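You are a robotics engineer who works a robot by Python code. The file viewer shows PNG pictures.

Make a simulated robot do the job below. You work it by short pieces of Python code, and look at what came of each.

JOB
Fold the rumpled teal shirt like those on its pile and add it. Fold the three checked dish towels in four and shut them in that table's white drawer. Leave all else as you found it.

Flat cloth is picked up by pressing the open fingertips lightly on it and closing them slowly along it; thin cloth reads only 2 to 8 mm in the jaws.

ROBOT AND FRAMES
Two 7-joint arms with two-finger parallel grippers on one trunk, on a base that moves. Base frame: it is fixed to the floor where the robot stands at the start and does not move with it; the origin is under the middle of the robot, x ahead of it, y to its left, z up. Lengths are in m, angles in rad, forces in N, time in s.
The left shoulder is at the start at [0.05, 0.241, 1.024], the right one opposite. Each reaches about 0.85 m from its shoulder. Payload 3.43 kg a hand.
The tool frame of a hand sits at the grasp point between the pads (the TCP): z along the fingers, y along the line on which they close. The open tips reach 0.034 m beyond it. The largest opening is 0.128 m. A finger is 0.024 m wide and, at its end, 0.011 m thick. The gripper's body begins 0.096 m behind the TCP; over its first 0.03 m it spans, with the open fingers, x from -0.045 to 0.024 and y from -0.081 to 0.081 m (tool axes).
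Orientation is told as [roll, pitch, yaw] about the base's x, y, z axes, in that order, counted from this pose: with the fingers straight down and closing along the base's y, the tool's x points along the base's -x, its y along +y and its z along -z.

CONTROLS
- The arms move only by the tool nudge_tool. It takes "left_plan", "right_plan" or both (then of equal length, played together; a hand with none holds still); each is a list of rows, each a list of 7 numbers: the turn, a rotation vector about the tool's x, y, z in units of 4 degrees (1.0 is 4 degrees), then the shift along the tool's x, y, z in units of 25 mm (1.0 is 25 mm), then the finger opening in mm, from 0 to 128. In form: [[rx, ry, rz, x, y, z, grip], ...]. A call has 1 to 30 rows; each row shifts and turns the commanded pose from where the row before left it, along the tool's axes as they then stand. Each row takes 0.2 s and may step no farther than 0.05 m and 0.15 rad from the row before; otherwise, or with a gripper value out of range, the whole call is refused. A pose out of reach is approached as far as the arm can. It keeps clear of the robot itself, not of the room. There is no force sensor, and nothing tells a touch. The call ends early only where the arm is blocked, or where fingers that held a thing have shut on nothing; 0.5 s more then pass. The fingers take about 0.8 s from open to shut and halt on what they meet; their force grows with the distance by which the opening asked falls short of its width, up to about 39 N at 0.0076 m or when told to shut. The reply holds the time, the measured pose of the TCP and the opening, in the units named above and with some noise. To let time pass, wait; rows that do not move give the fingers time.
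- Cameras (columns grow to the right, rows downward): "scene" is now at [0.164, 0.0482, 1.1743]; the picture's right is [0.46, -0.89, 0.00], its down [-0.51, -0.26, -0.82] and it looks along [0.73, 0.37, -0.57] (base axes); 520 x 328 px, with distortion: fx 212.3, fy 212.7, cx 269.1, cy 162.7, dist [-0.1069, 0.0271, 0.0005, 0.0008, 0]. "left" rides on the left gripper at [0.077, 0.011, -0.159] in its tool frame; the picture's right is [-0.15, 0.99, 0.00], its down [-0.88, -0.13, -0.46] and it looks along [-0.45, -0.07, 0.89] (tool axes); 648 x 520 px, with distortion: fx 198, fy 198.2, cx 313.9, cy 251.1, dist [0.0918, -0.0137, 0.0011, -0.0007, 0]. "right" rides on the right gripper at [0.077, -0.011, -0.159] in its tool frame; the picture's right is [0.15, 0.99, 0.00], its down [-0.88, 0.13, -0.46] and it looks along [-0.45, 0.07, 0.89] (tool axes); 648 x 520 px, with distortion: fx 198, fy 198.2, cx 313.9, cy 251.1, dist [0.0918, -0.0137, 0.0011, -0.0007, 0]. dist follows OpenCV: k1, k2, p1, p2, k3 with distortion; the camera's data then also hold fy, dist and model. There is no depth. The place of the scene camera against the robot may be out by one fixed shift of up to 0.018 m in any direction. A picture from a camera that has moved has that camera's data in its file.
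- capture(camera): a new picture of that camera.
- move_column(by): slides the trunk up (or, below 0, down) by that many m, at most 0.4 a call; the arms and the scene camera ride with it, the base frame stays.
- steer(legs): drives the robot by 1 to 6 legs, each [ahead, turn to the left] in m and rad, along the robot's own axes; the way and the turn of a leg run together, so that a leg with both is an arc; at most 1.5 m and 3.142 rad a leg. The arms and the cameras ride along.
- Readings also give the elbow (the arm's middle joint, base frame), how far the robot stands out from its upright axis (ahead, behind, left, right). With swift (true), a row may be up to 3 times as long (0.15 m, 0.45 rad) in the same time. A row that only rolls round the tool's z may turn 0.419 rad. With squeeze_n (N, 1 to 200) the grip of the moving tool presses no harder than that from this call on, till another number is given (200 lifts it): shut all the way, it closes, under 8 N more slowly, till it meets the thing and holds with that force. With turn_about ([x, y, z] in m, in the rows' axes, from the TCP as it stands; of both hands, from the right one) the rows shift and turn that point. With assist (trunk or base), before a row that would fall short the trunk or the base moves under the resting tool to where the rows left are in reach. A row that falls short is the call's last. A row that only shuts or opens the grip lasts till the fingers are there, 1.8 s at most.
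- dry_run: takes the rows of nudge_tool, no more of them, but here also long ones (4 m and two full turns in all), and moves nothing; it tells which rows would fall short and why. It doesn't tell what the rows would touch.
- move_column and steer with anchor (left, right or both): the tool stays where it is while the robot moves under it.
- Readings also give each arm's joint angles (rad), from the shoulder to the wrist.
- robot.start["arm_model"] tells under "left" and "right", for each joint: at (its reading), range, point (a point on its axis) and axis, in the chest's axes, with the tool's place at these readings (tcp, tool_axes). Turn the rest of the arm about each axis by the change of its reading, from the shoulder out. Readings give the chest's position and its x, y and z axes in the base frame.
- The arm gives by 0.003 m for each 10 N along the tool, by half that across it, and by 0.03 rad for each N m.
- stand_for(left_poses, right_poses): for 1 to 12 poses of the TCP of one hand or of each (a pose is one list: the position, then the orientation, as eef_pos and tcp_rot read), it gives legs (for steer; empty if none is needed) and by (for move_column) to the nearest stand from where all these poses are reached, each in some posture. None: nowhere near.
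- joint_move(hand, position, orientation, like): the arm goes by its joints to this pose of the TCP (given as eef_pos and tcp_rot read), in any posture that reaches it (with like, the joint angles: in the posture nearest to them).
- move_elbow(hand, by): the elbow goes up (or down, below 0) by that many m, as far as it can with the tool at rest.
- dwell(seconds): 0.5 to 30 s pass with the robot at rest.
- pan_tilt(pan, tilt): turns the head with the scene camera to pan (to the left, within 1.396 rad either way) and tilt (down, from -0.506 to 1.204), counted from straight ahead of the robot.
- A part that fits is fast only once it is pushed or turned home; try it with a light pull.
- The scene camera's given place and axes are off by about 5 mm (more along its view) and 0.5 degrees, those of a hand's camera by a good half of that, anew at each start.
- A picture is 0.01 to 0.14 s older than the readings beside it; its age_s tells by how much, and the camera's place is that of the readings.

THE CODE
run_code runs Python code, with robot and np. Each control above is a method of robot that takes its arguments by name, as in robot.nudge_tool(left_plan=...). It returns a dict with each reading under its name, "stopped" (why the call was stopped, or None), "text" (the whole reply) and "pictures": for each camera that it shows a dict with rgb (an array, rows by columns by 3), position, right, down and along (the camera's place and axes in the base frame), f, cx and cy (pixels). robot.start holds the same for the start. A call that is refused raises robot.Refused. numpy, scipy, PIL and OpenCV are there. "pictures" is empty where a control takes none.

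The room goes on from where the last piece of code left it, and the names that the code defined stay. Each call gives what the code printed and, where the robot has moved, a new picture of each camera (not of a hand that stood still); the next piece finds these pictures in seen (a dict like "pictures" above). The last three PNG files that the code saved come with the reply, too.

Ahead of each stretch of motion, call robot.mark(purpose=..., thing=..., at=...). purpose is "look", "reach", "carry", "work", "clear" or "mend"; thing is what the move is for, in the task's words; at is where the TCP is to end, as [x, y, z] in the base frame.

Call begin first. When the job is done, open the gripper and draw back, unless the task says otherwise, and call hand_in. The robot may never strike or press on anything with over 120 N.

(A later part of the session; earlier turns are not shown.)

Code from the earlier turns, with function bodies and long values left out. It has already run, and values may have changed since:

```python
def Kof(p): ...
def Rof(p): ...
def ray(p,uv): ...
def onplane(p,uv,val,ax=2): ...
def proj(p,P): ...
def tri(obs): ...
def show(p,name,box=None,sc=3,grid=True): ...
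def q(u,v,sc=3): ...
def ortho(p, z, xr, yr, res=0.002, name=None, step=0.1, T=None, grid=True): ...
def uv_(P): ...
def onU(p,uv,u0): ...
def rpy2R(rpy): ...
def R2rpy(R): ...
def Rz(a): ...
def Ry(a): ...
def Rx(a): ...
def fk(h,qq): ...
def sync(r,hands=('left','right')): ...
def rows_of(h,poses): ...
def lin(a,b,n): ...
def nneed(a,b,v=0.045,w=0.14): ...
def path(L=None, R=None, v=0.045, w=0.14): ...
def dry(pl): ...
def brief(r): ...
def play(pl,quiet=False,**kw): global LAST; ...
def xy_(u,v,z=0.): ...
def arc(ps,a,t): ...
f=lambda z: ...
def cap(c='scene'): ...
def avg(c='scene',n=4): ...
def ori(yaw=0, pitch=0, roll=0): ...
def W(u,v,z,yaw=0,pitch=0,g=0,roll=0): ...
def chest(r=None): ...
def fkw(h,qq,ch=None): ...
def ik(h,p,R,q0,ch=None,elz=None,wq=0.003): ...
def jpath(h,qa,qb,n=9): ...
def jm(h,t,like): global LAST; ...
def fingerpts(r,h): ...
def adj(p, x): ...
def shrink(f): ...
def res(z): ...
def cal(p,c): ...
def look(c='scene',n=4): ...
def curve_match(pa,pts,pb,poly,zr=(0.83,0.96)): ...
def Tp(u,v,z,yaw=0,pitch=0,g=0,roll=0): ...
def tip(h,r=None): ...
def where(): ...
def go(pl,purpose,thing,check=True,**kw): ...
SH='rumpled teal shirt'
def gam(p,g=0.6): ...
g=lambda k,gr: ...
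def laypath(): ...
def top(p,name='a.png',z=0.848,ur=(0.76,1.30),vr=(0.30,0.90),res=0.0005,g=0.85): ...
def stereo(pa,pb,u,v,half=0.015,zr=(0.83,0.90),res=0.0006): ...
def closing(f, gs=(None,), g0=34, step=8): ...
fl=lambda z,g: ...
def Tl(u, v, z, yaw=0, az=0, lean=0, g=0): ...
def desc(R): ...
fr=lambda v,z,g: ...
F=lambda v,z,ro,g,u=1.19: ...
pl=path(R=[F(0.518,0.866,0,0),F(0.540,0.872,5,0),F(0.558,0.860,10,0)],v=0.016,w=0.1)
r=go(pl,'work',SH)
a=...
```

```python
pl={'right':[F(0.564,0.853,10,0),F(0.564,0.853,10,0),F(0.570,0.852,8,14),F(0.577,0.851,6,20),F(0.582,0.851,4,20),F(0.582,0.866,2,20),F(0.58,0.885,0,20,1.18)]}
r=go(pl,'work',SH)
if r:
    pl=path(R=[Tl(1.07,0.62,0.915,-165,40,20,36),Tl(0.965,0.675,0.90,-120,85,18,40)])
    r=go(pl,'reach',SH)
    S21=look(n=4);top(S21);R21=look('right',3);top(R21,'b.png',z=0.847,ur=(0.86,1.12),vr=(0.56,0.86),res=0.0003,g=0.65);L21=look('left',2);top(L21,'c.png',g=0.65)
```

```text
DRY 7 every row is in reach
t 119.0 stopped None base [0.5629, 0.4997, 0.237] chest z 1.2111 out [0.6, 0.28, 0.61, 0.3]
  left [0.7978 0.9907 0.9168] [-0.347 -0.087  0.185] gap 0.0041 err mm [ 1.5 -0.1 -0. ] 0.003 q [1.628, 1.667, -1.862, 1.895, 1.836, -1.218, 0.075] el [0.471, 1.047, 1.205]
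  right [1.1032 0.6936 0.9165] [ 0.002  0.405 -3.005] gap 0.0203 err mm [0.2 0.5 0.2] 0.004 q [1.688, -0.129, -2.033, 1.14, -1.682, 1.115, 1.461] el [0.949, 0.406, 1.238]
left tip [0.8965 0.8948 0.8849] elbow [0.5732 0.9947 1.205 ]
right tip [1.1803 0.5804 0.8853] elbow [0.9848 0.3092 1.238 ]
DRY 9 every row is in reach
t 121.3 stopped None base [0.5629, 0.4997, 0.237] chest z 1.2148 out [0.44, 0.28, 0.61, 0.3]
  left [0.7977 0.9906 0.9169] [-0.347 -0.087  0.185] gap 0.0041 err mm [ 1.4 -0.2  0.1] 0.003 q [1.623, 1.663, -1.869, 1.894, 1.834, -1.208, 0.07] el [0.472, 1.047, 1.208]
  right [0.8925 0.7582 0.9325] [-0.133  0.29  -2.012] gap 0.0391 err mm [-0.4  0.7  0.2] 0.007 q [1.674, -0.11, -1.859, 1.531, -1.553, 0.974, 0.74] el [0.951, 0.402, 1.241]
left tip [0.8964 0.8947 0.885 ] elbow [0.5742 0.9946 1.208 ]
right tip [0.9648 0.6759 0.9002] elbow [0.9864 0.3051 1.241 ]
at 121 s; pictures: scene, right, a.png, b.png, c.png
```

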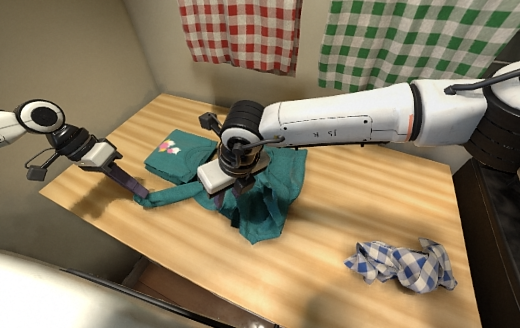

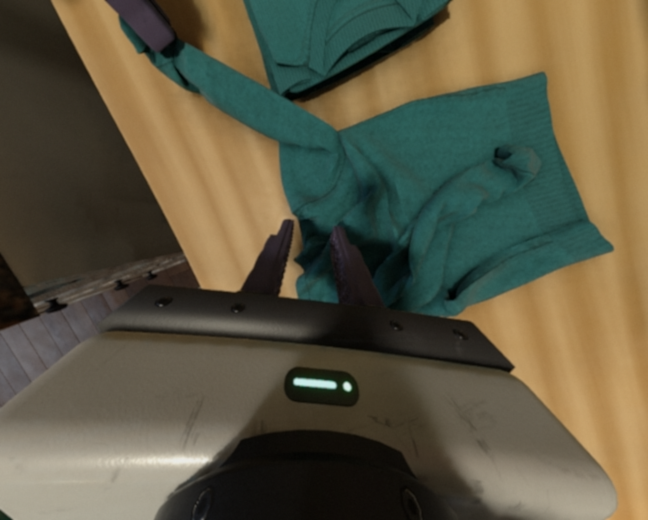

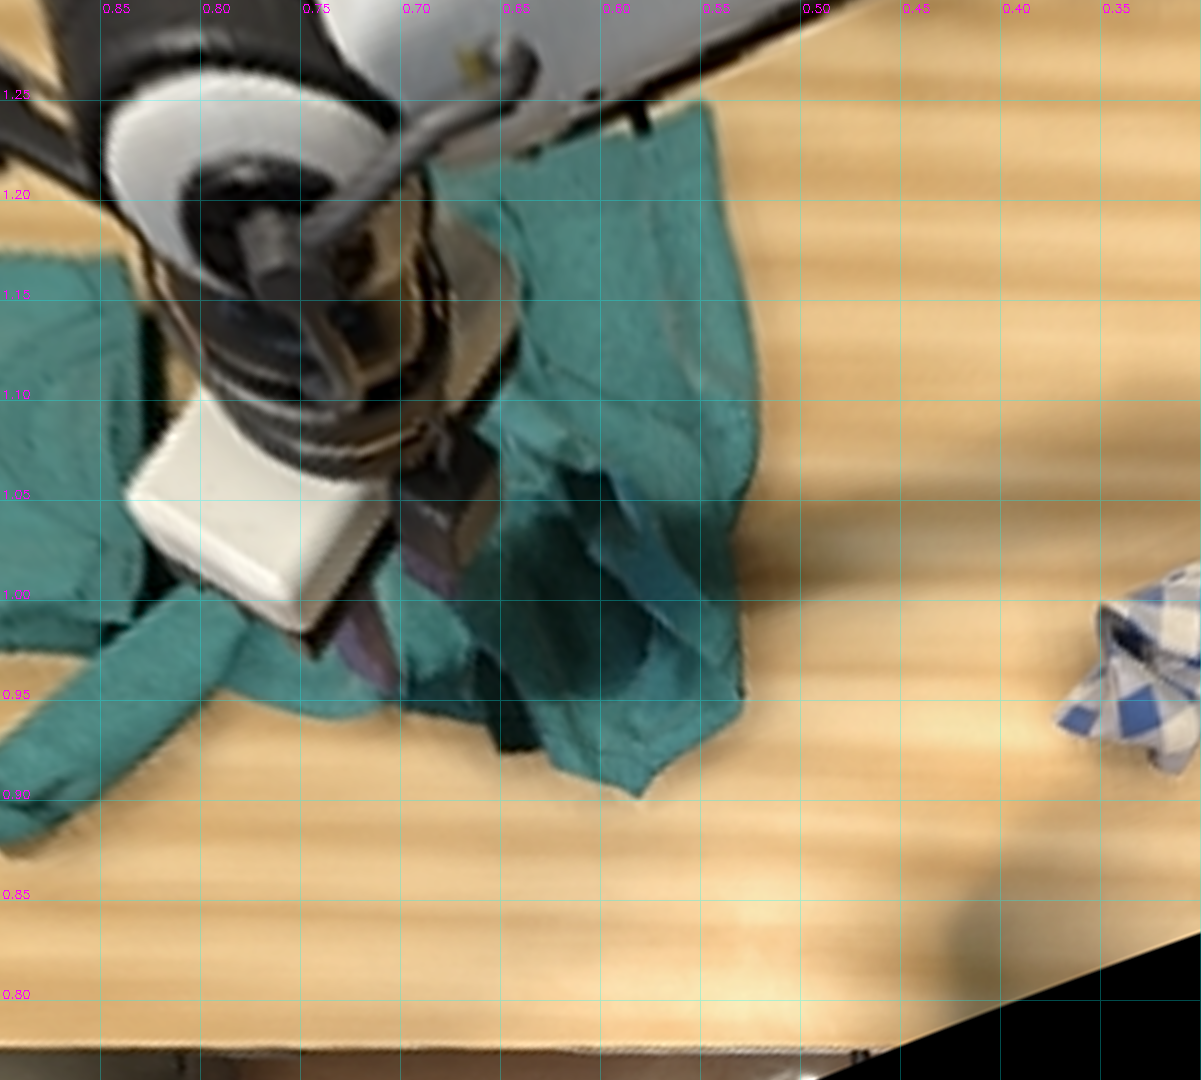

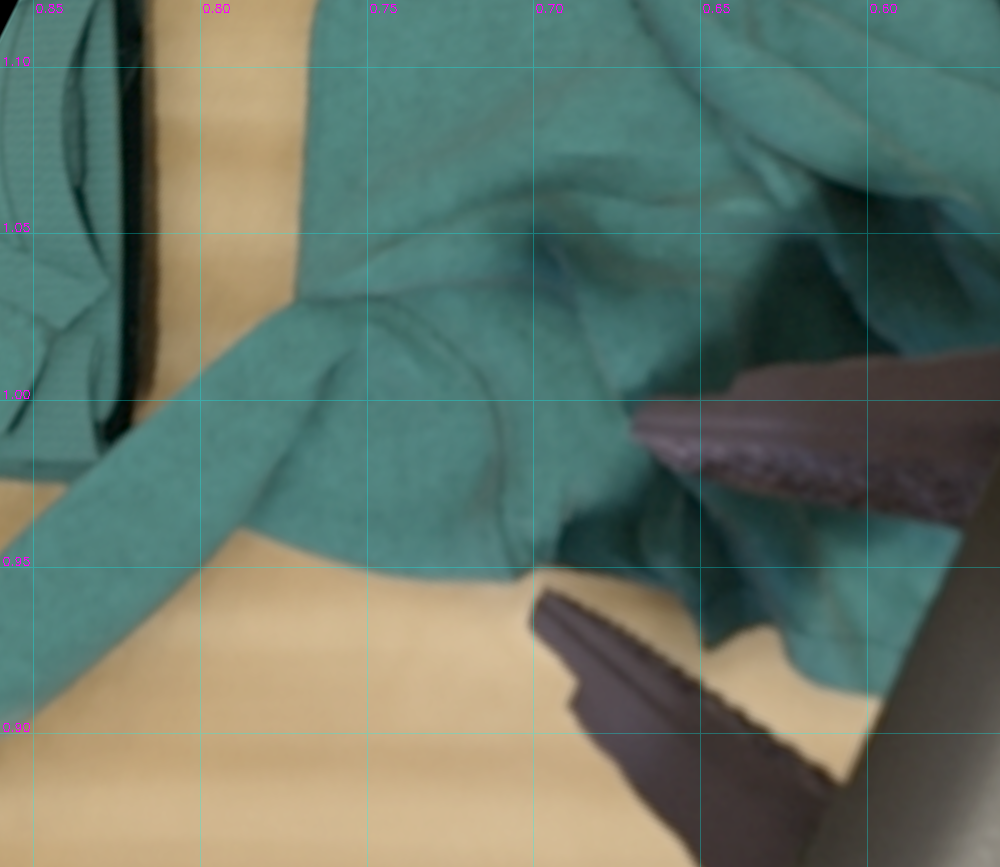

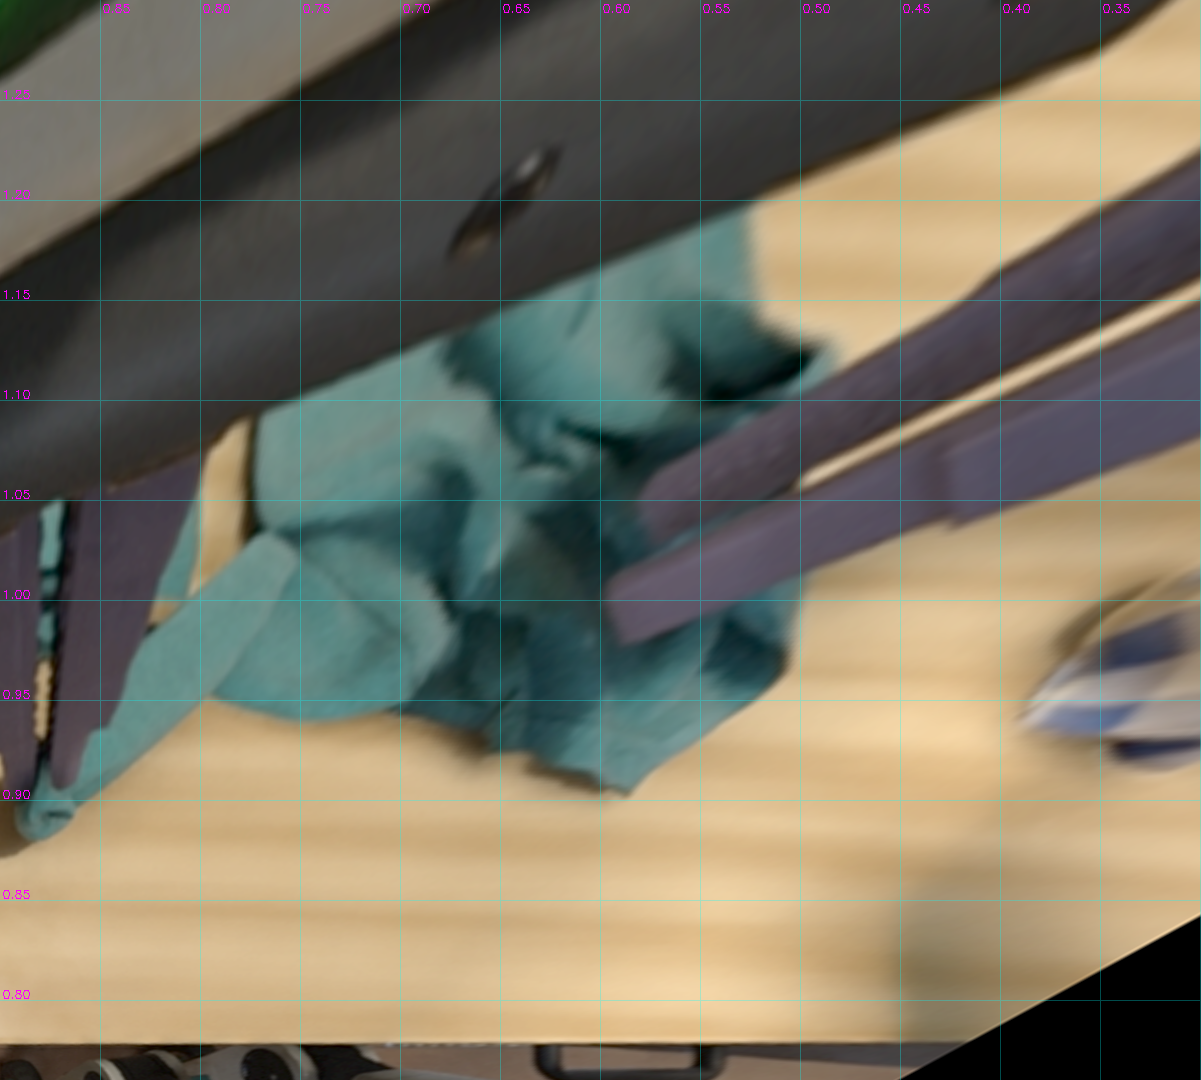

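```python
G=lambda u,v,z,g:Tp(u,v,z,-95,-16,g,3)
pl=path(R=[G(0.955,0.69,0.865,38),G(0.955,0.69,0.8437,38)],v=[0.03,0.012])
pl['right']+=closing(lambda f,g:G(0.955+0.004*f,0.69,0.844,g),g0=38,step=8)
r=go(pl,'reach',SH)
if r and r['right_finger_gap']>0.001:
    pl=path(R=[G(0.952,0.705,0.858,0),G(0.940,0.727,0.852,0)],v=0.015)
    r=go(pl,'work',SH)
S22=look(n=3);top(S22);a=look('right',3);top(a,'b.png',z=0.847,ur=(0.86,1.12),vr=(0.56,0.86),res=0.0003,g=0.65);a=look('left',2);top(a,'c.png',g=0.65);
```

```text
DRY 11 every row is in reach
t 124.0 stopped None base [0.5629, 0.4997, 0.237] chest z 1.2148 out [0.43, 0.28, 0.61, 0.3]
  left [0.7976 0.9906 0.917 ] [-0.347 -0.087  0.185] gap 0.0041 err mm [ 1.3 -0.2  0.2] 0.003 q [1.623, 1.663, -1.869, 1.894, 1.834, -1.208, 0.07] el [0.472, 1.047, 1.208]
  right [0.8839 0.7738 0.8778] [ 0.058  0.284 -1.555] gap 0.0032 err mm [0.2 0.9 1.2] 0.007 q [1.595, -0.232, -1.957, 1.424, -1.653, 0.937, 0.377] el [0.9351, 0.435, 1.214]
left tip [0.8963 0.8947 0.8851] elbow [0.5742 0.9946 1.208 ]
right tip [0.9595 0.691  0.8452] elbow [0.9739 0.3395 1.214 ]
DRY 4 every row is in reach
t 126.1 stopped None base [0.5629, 0.4997, 0.237] chest z 1.2136 out [0.42, 0.28, 0.61, 0.3]
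  left [0.7978 0.9906 0.917 ] [-0.347 -0.087  0.185] gap 0.0041 err mm [ 1.5 -0.2  0.2] 0.003 q [1.625, 1.663, -1.866, 1.894, 1.836, -1.211, 0.072] el [0.472, 1.047, 1.207]
  right [0.8611 0.8082 0.8848] [ 0.059  0.283 -1.555] gap 0.0032 err mm [0.  0.4 0.2] 0.007 q [1.353, -0.298, -1.696, 1.309, -1.902, 1.206, 0.325] el [0.917, 0.452, 1.148]
left tip [0.8965 0.8947 0.8851] elbow [0.5742 0.9946 1.207 ]
right tip [0.9403 0.7275 0.8522] elbow [0.9575 0.3582 1.148 ]
at 126 s; pictures: scene, right, a.png, b.png, c.png
```

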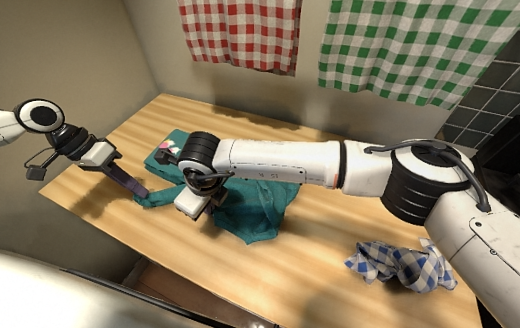

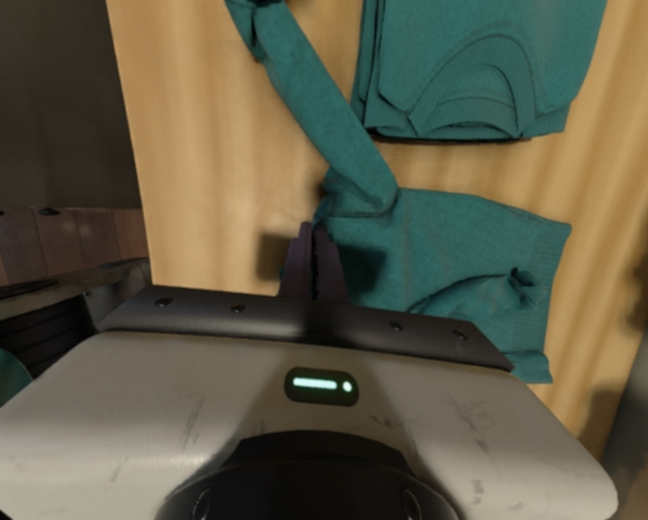

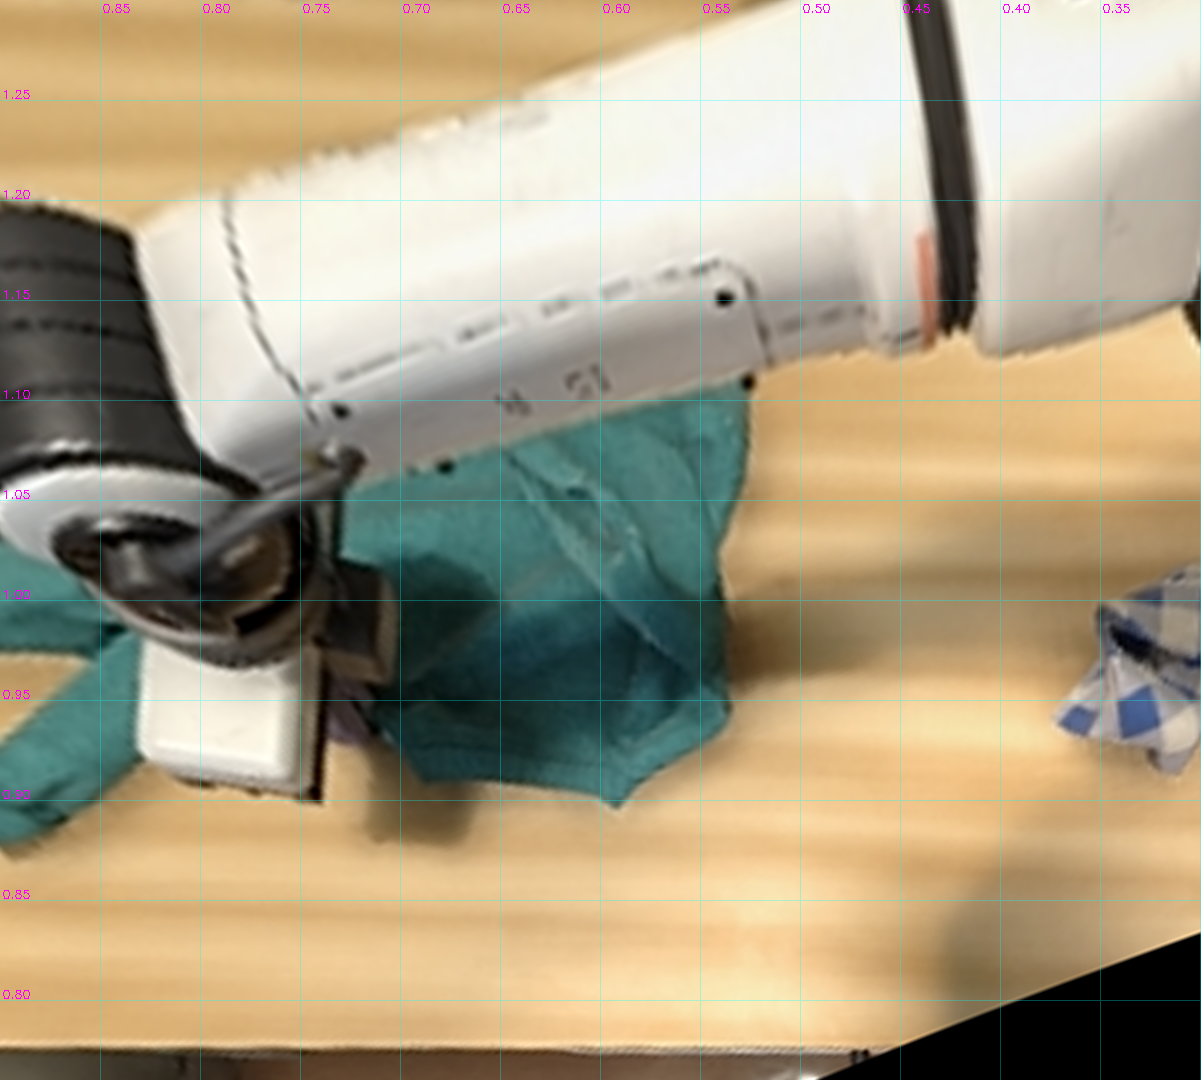

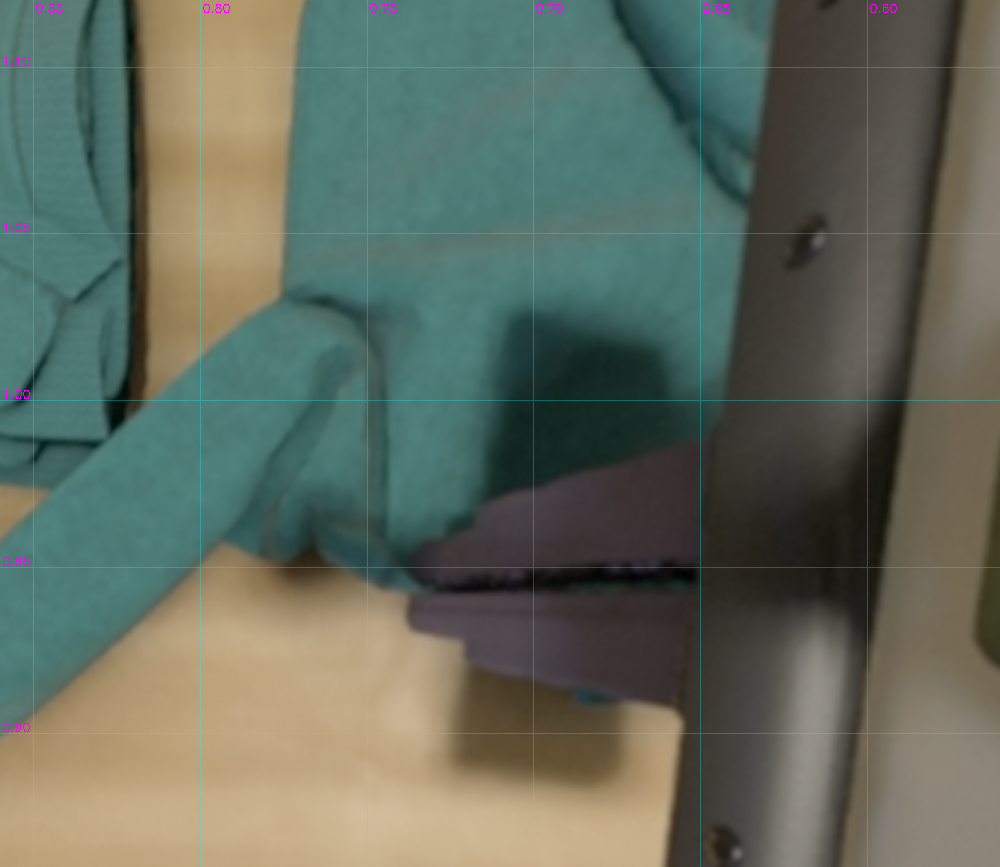

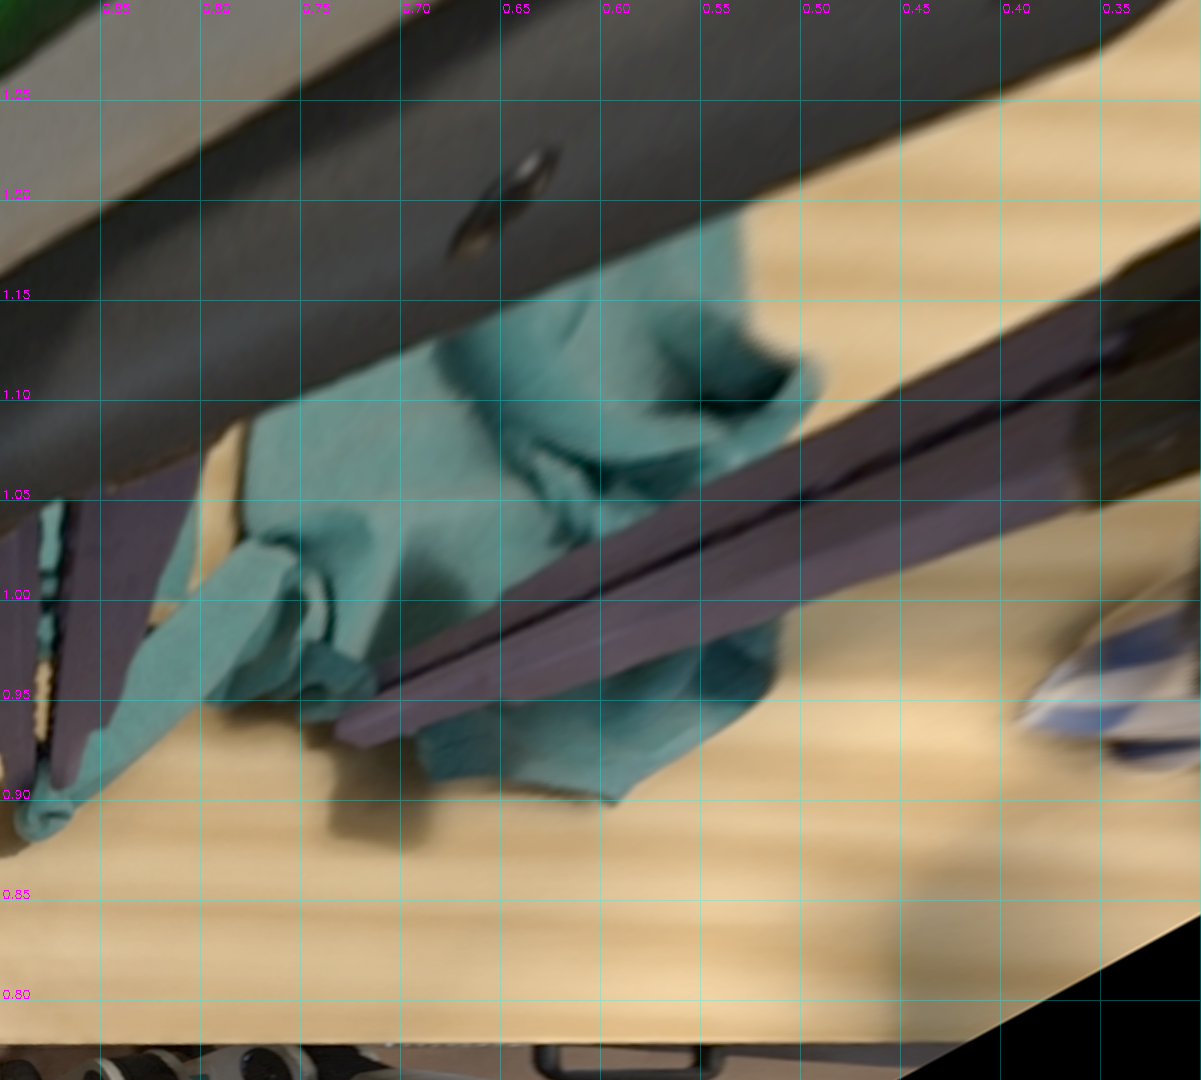

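```python
pl={'right':[G(0.935,0.727,0.850,0),G(0.931,0.727,0.850,14),G(0.924,0.727,0.851,22),G(0.920,0.724,0.866,26)]}
r=go(pl,'clear',SH)
pl=path(R=[G(0.925,0.68,0.905,34),Tl(0.95,0.36,0.95,-95,90,10,44)])
r=go(pl,'clear',SH)
S23=look(n=3);top(S23,'b.png')
pl=path(L=[Tl(0.98,0.885,0.975,8,-70,18),Tl(1.06,0.79,1.06,14,-60,15),Tl(1.07,0.70,1.075,18,-55,15),Tl(1.075,0.61,1.025,22,-50,18),Tl(1.08,0.525,0.937,25,-50,20)],v=0.03)
r=go(pl,'work',SH)
if r:
    S24=look(n=4);top(S24);a=look('left',2);top(a,'c.png',g=0.65)
```

```text
DRY 4 right hand would fall short: row 3 (row 3: the arm would meet the robot's body; short by 0.007 m and 0.0 rad; another posture of the arm reaches the last pose; with assist the robot looks for a place from which the rows are in reach)
DRY 10 every row is in reach
t 129.0 stopped None base [0.5629, 0.4997, 0.237] chest z 1.2153 out [0.39, 0.28, 0.61, 0.53]
  left [0.7976 0.9905 0.917 ] [-0.347 -0.087  0.185] gap 0.0041 err mm [ 1.3 -0.3  0.2] 0.003 q [1.623, 1.663, -1.869, 1.892, 1.834, -1.206, 0.07] el [0.472, 1.047, 1.209]
  right [0.9095 0.4476 0.9827] [-0.014  0.178 -1.56 ] gap 0.0441 err mm [-0.4  0.4 -0.8] 0.004 q [1.515, 0.89, -1.511, 2.332, -1.588, 1.429, 0.094] el [0.925, 0.106, 1.205]
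left tip [0.8963 0.8946 0.8851] elbow [0.5742 0.9946 1.209 ]
right tip [0.9497 0.3606 0.9492] elbow [0.931  0.0131 1.205 ]
DRY 24 every row is in reach
t 137.2 stopped None base [0.563, 0.4997, 0.237] chest z 1.2131 out [0.5, 0.28, 0.43, 0.53]
  left [1.0147 0.6381 0.9697] [-0.335 -0.091  0.546] gap 0.0041 err mm [ 0.8 -0.2  0.8] 0.006 q [1.744, 0.49, -1.847, 1.815, 1.562, -1.018, 1.628] el [0.795, 0.939, 1.256]
  right [0.9099 0.4481 0.9827] [-0.012  0.176 -1.56 ] gap 0.0441 err mm [-0.   0.9 -0.8] 0.004 q [1.52, 0.888, -1.508, 2.33, -1.583, 1.433, 0.096] el [0.926, 0.106, 1.204]
left tip [1.0808 0.5248 0.9377] elbow [0.8848 0.8549 1.256 ]
right tip [0.9502 0.361  0.9492] elbow [0.932 0.013 1.204]
at 137 s; pictures: scene, right, left, b.png, a.png, c.png
```

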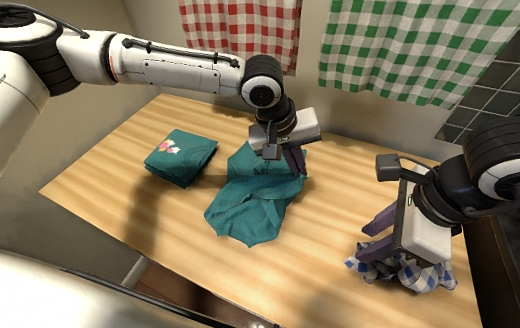

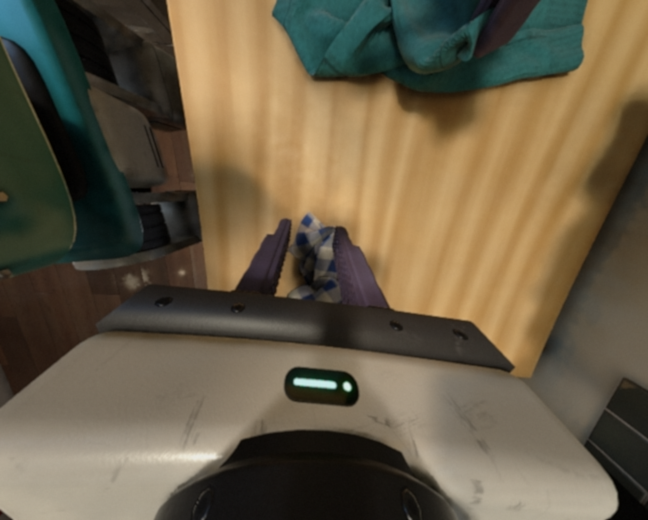

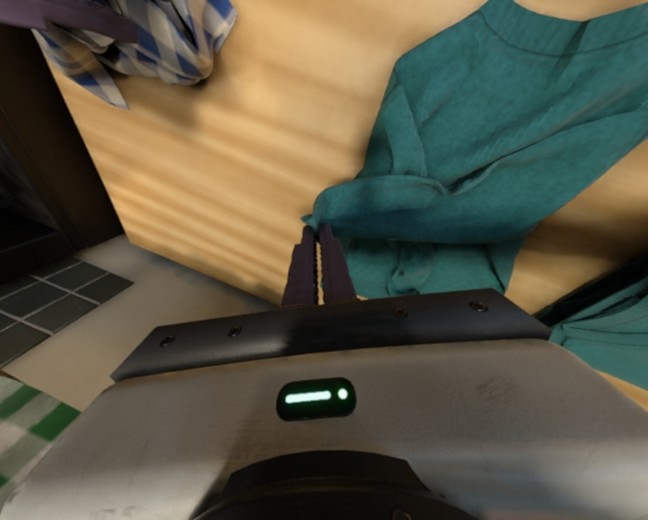

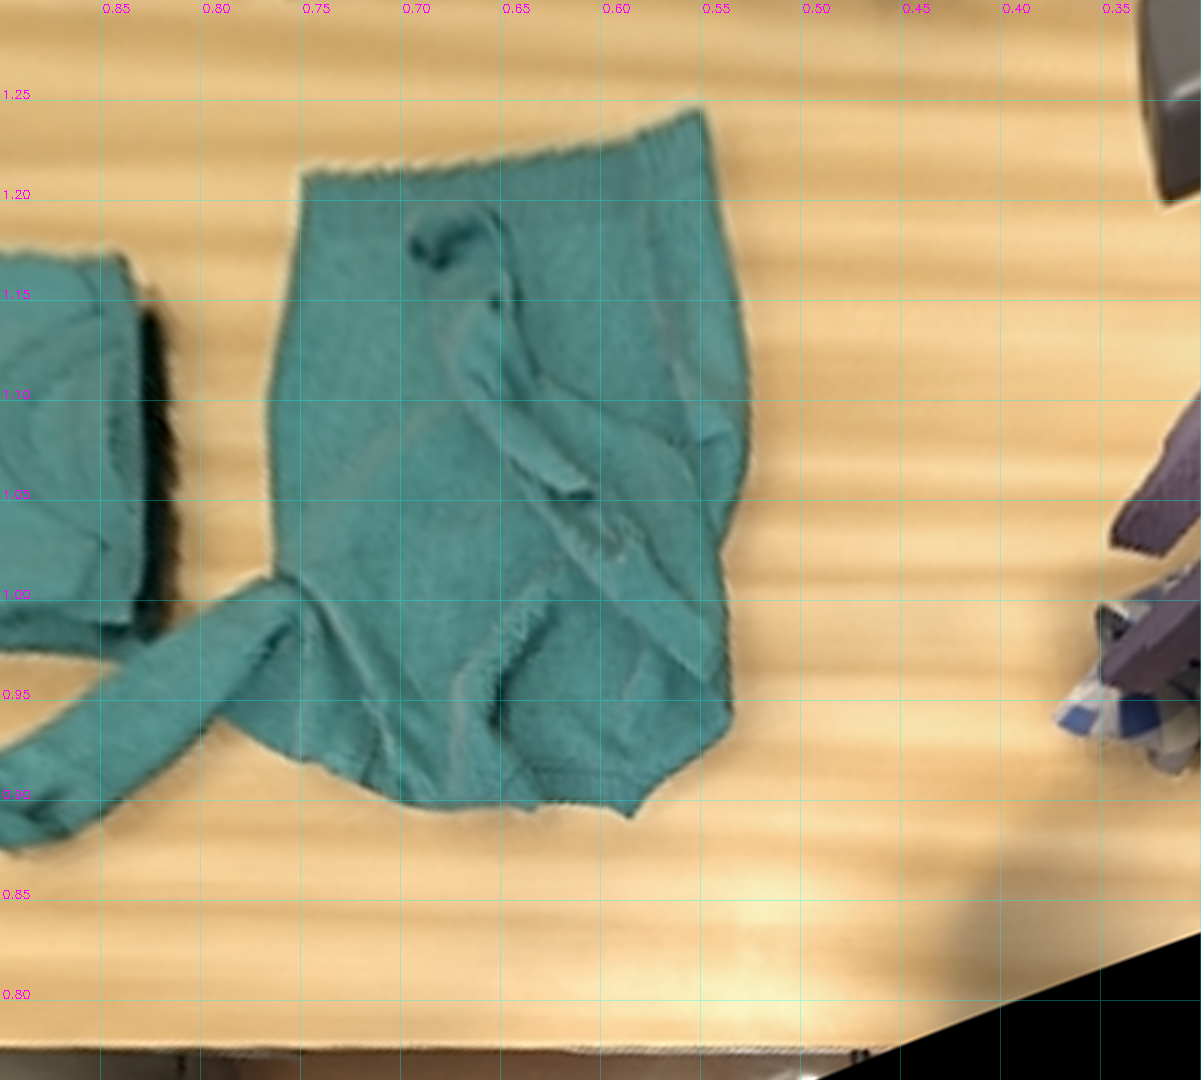

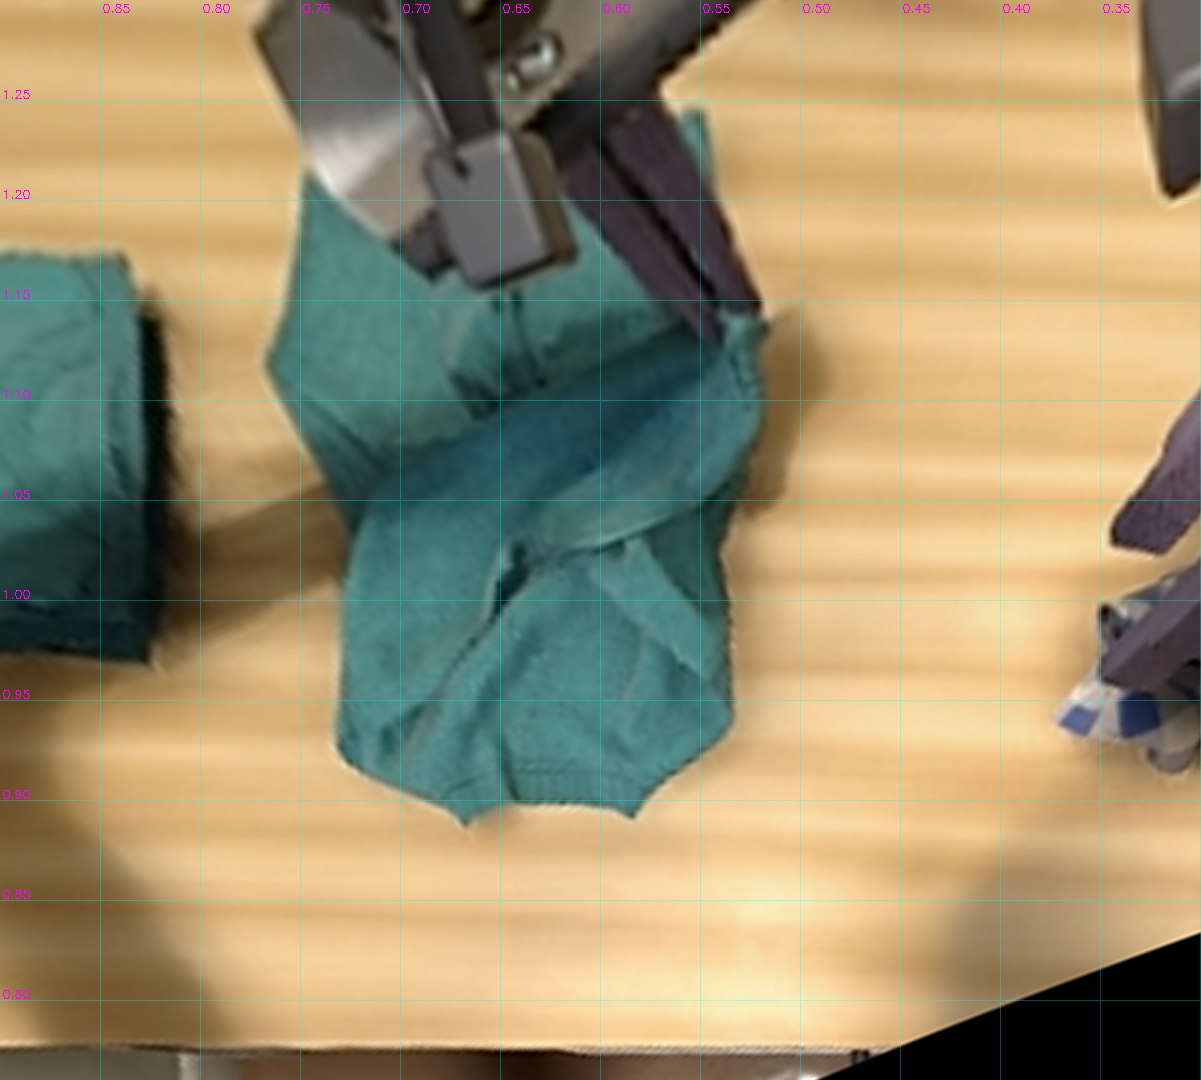

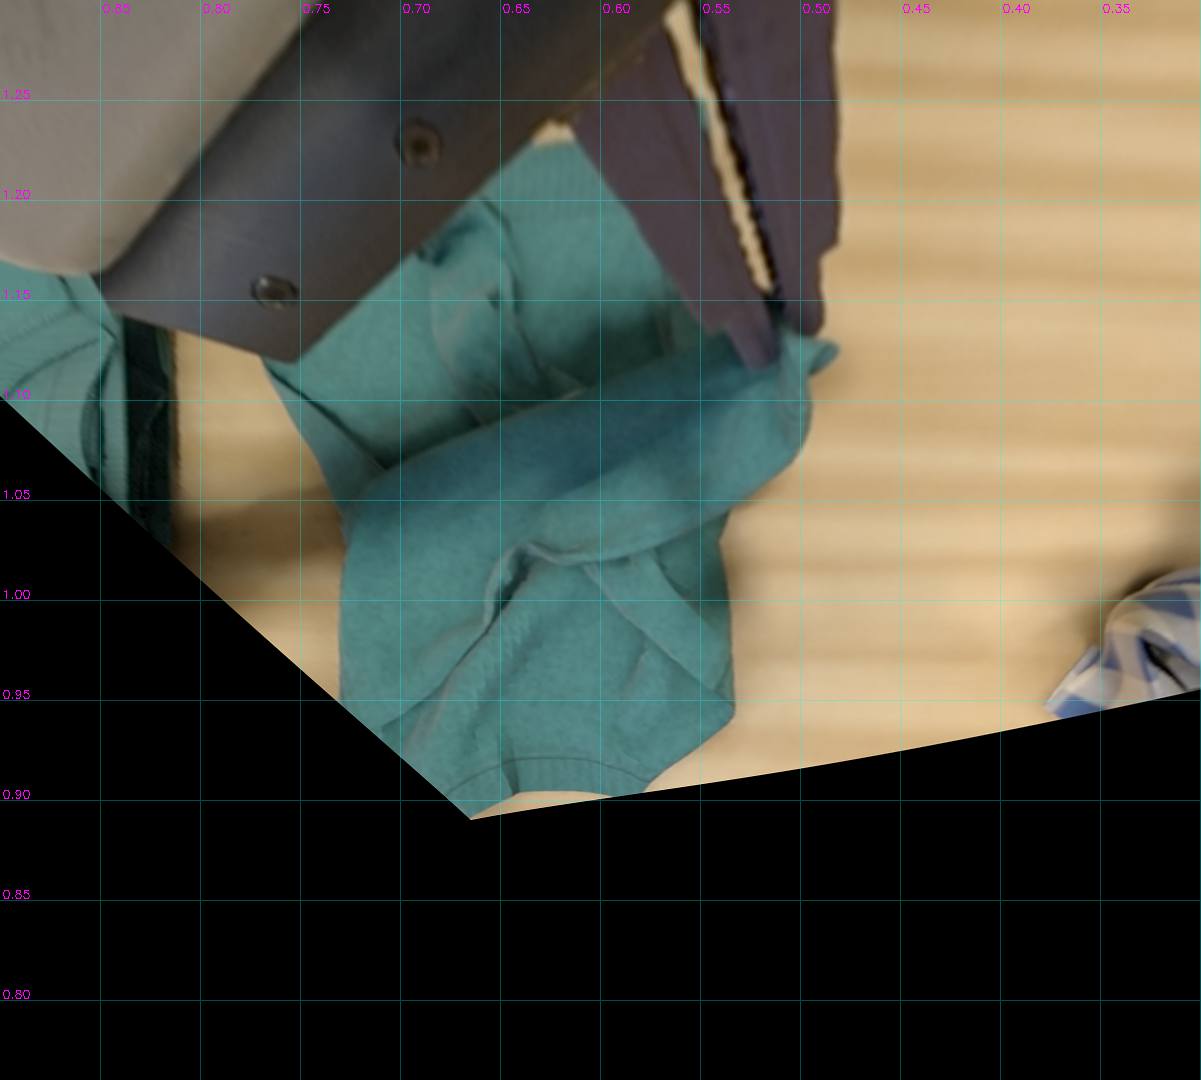

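```python
def go(pl,purpose,thing,check=True,**kw):
    if check:
        d=dry(pl)
        if 'every row' not in d['text']: raise RuntimeError('dry run failed; nothing moved')
    h=list(pl)[0];robot.mark(purpose=purpose,thing=thing,at=[float(x) for x in pl[h][-1][0]])
    r_=play(pl,**kw);where()
    if r_['stopped']: raise RuntimeError('stopped')
    return r_
pl=path(L=[Tl(1.108,0.503,0.912,28,-50,22)],v=0.018)
r=go(pl,'work',SH)
S24=look(n=4);top(S24);a=look('left',2);top(a,'c.png',g=0.65);
```

```text
DRY 3 every row is in reach
t 138.4 stopped None base [0.563, 0.4997, 0.237] chest z 1.2131 out [0.52, 0.28, 0.41, 0.53]
  left [1.0438 0.6198 0.9441] [-0.381 -0.084  0.607] gap 0.0041 err mm [ 0.7 -0.2  0.6] 0.008 q [1.667, 0.415, -1.85, 1.7, 1.504, -0.948, 1.672] el [0.811, 0.92, 1.235]
  right [0.9098 0.4481 0.9827] [-0.014  0.176 -1.56 ] gap 0.0441 err mm [-0.1  0.9 -0.8] 0.003 q [1.518, 0.888, -1.508, 2.33, -1.583, 1.433, 0.094] el [0.926, 0.106, 1.203]
left tip [1.1089 0.5027 0.9126] elbow [0.8988 0.8344 1.235 ]
right tip [0.95   0.361  0.9492] elbow [0.932 0.013 1.203]
at 138 s; pictures: scene, left, a.png, c.png
```

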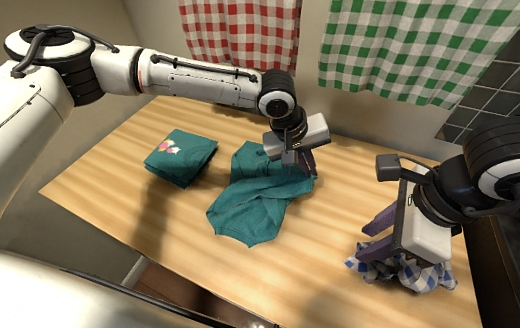

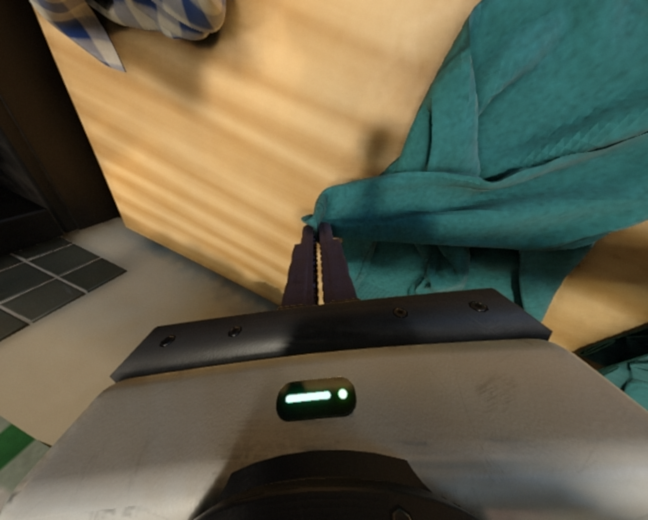

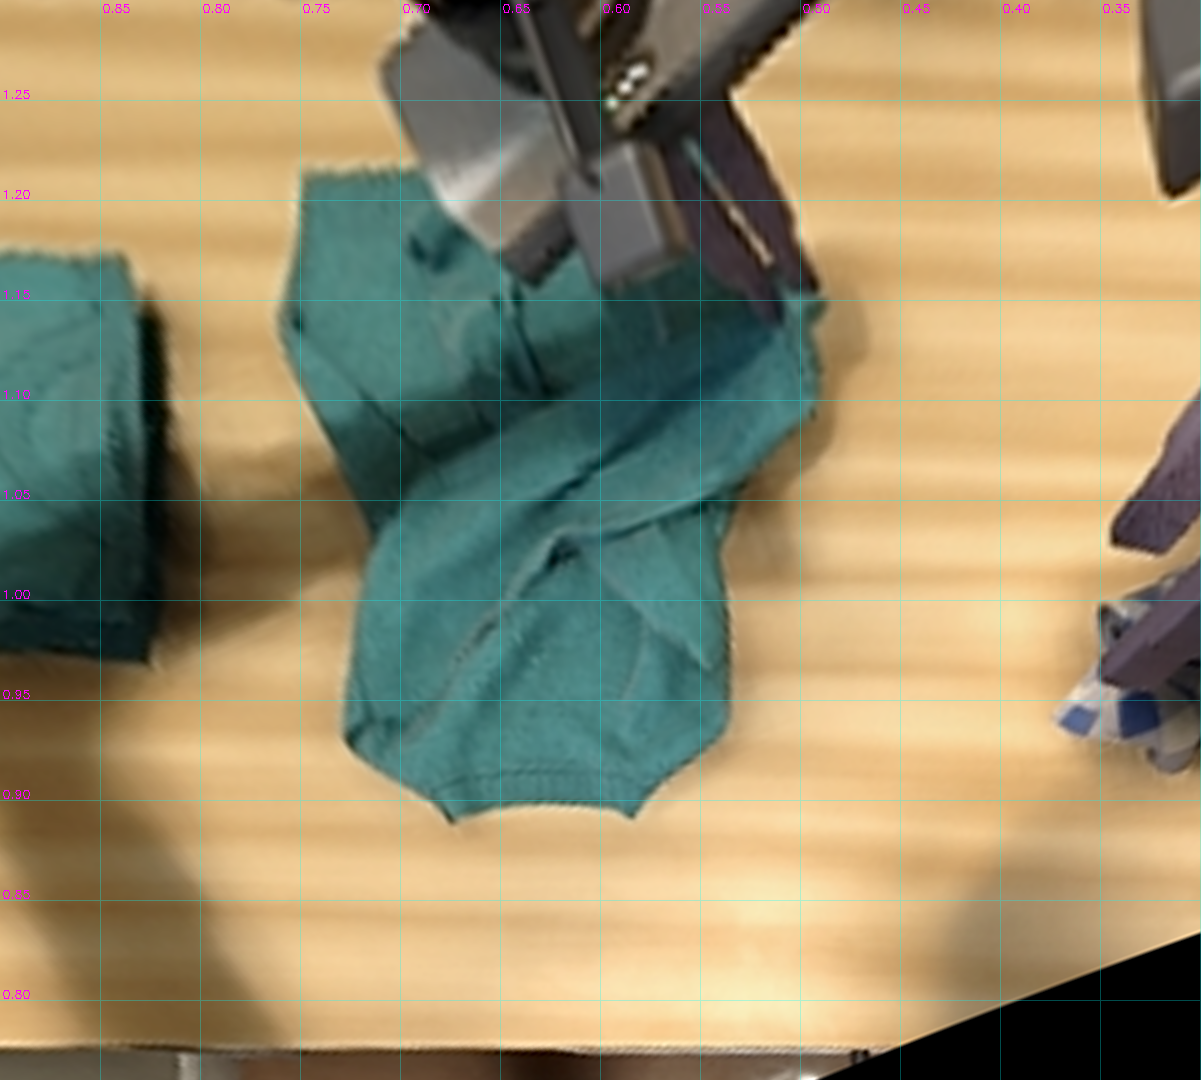

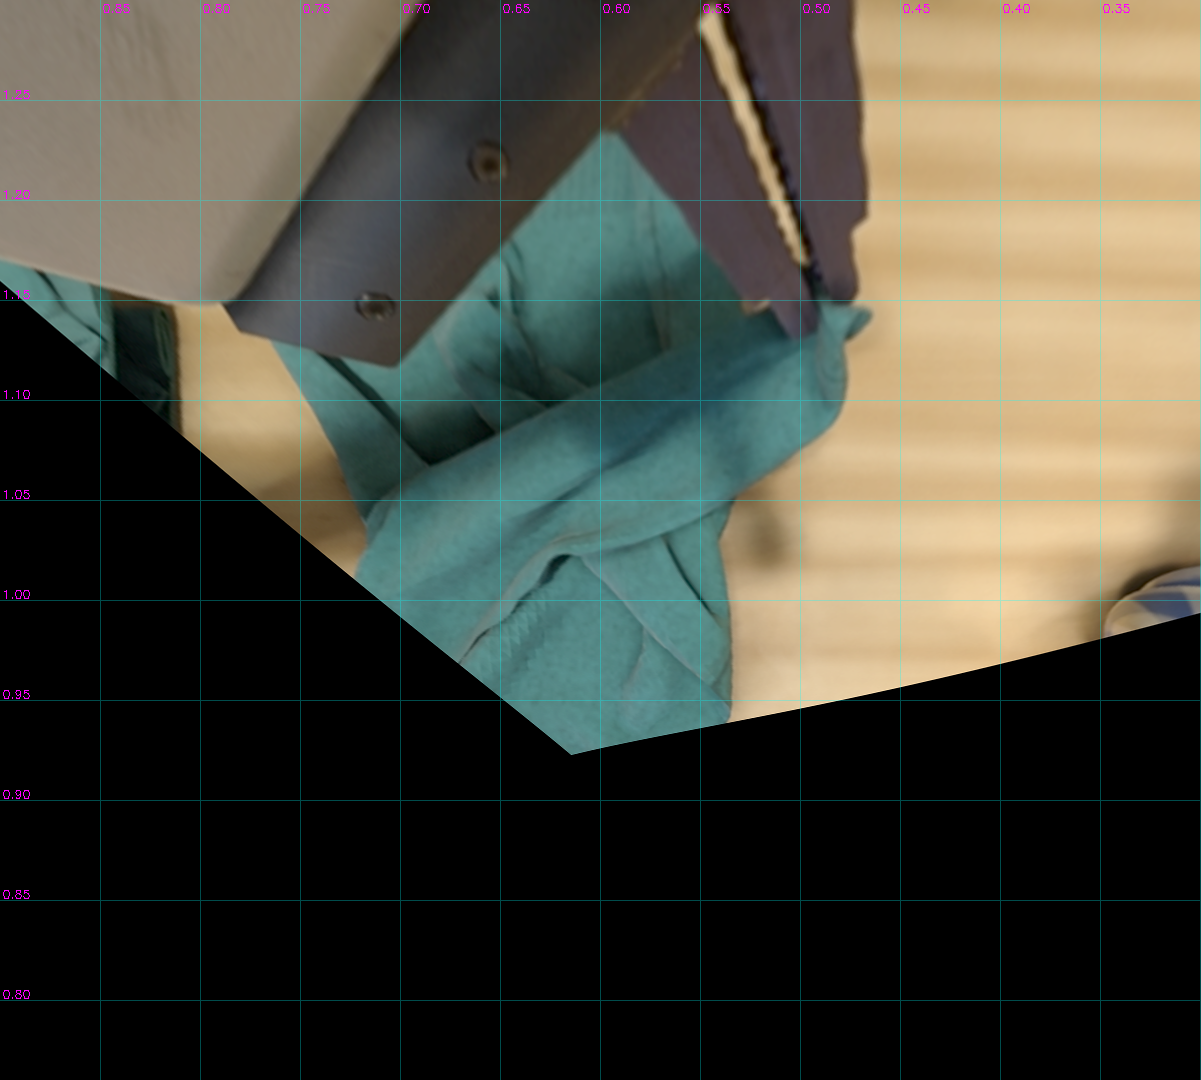

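```python
pl=path(L=[Tl(1.16,0.555,0.895,38,-35,23),Tl(1.185,0.598,0.860,45,-25,23)],v=0.025)
pl['left']+=[Tl(1.185,0.598,0.860,45,-25,23,28),Tl(1.187,0.597,0.877,45,-25,23,32),Tl(1.18,0.61,0.905,40,-20,22,36)]
r=go(pl,'work',SH)
FL=lambda u,v,z,g,ro=-3:Tp(u,v,z,0,18,g,ro)
pl=path(L=[FL(1.178,0.745,0.885,36)],v=0.04)
r=go(pl,'reach',SH)
S25=look(n=4);top(S25);L25=look('left',3);top(L25,'b.png',z=0.842,ur=(1.0,1.28),vr=(0.56,0.86),res=0.0003,g=0.65);
```

```text
DRY 9 every row is in reach
t 141.1 stopped None base [0.5629, 0.4997, 0.237] chest z 1.2136 out [0.61, 0.28, 0.44, 0.53]
  left [1.1022 0.728  0.9381] [-0.339 -0.192  0.827] gap 0.036 err mm [1.3 0.1 1.6] 0.006 q [1.684, 0.49, -1.913, 1.543, 1.445, -0.962, 1.682] el [0.797, 0.939, 1.239]
  right [0.9099 0.448  0.9826] [-0.014  0.176 -1.56 ] gap 0.0441 err mm [-0.   0.8 -0.9] 0.003 q [1.518, 0.888, -1.508, 2.33, -1.583, 1.431, 0.094] el [0.926, 0.106, 1.204]
left tip [1.1815 0.6099 0.9066] elbow [0.8868 0.8547 1.239 ]
right tip [0.9501 0.3609 0.9491] elbow [0.932 0.013 1.204]
DRY 6 every row is in reach
t 142.9 stopped None base [0.5629, 0.4997, 0.237] chest z 1.2131 out [0.62, 0.28, 0.5, 0.53]
  left [1.0875 0.8601 0.9184] [-0.056 -0.318  0.098] gap 0.036 err mm [0.4 0.5 1.1] 0.006 q [1.684, 0.696, -1.974, 1.47, 1.538, -0.962, 0.66] el [0.753, 0.985, 1.234]
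  right [0.9099 0.448  0.9827] [-0.014  0.176 -1.56 ] gap 0.0441 err mm [-0.   0.8 -0.8] 0.003 q [1.518, 0.888, -1.508, 2.33, -1.581, 1.433, 0.094] el [0.926, 0.106, 1.203]
left tip [1.1785 0.7453 0.8862] elbow [0.8476 0.9049 1.234 ]
right tip [0.9501 0.3609 0.9492] elbow [0.932 0.013 1.203]
at 143 s; pictures: scene, left, a.png, b.png
```

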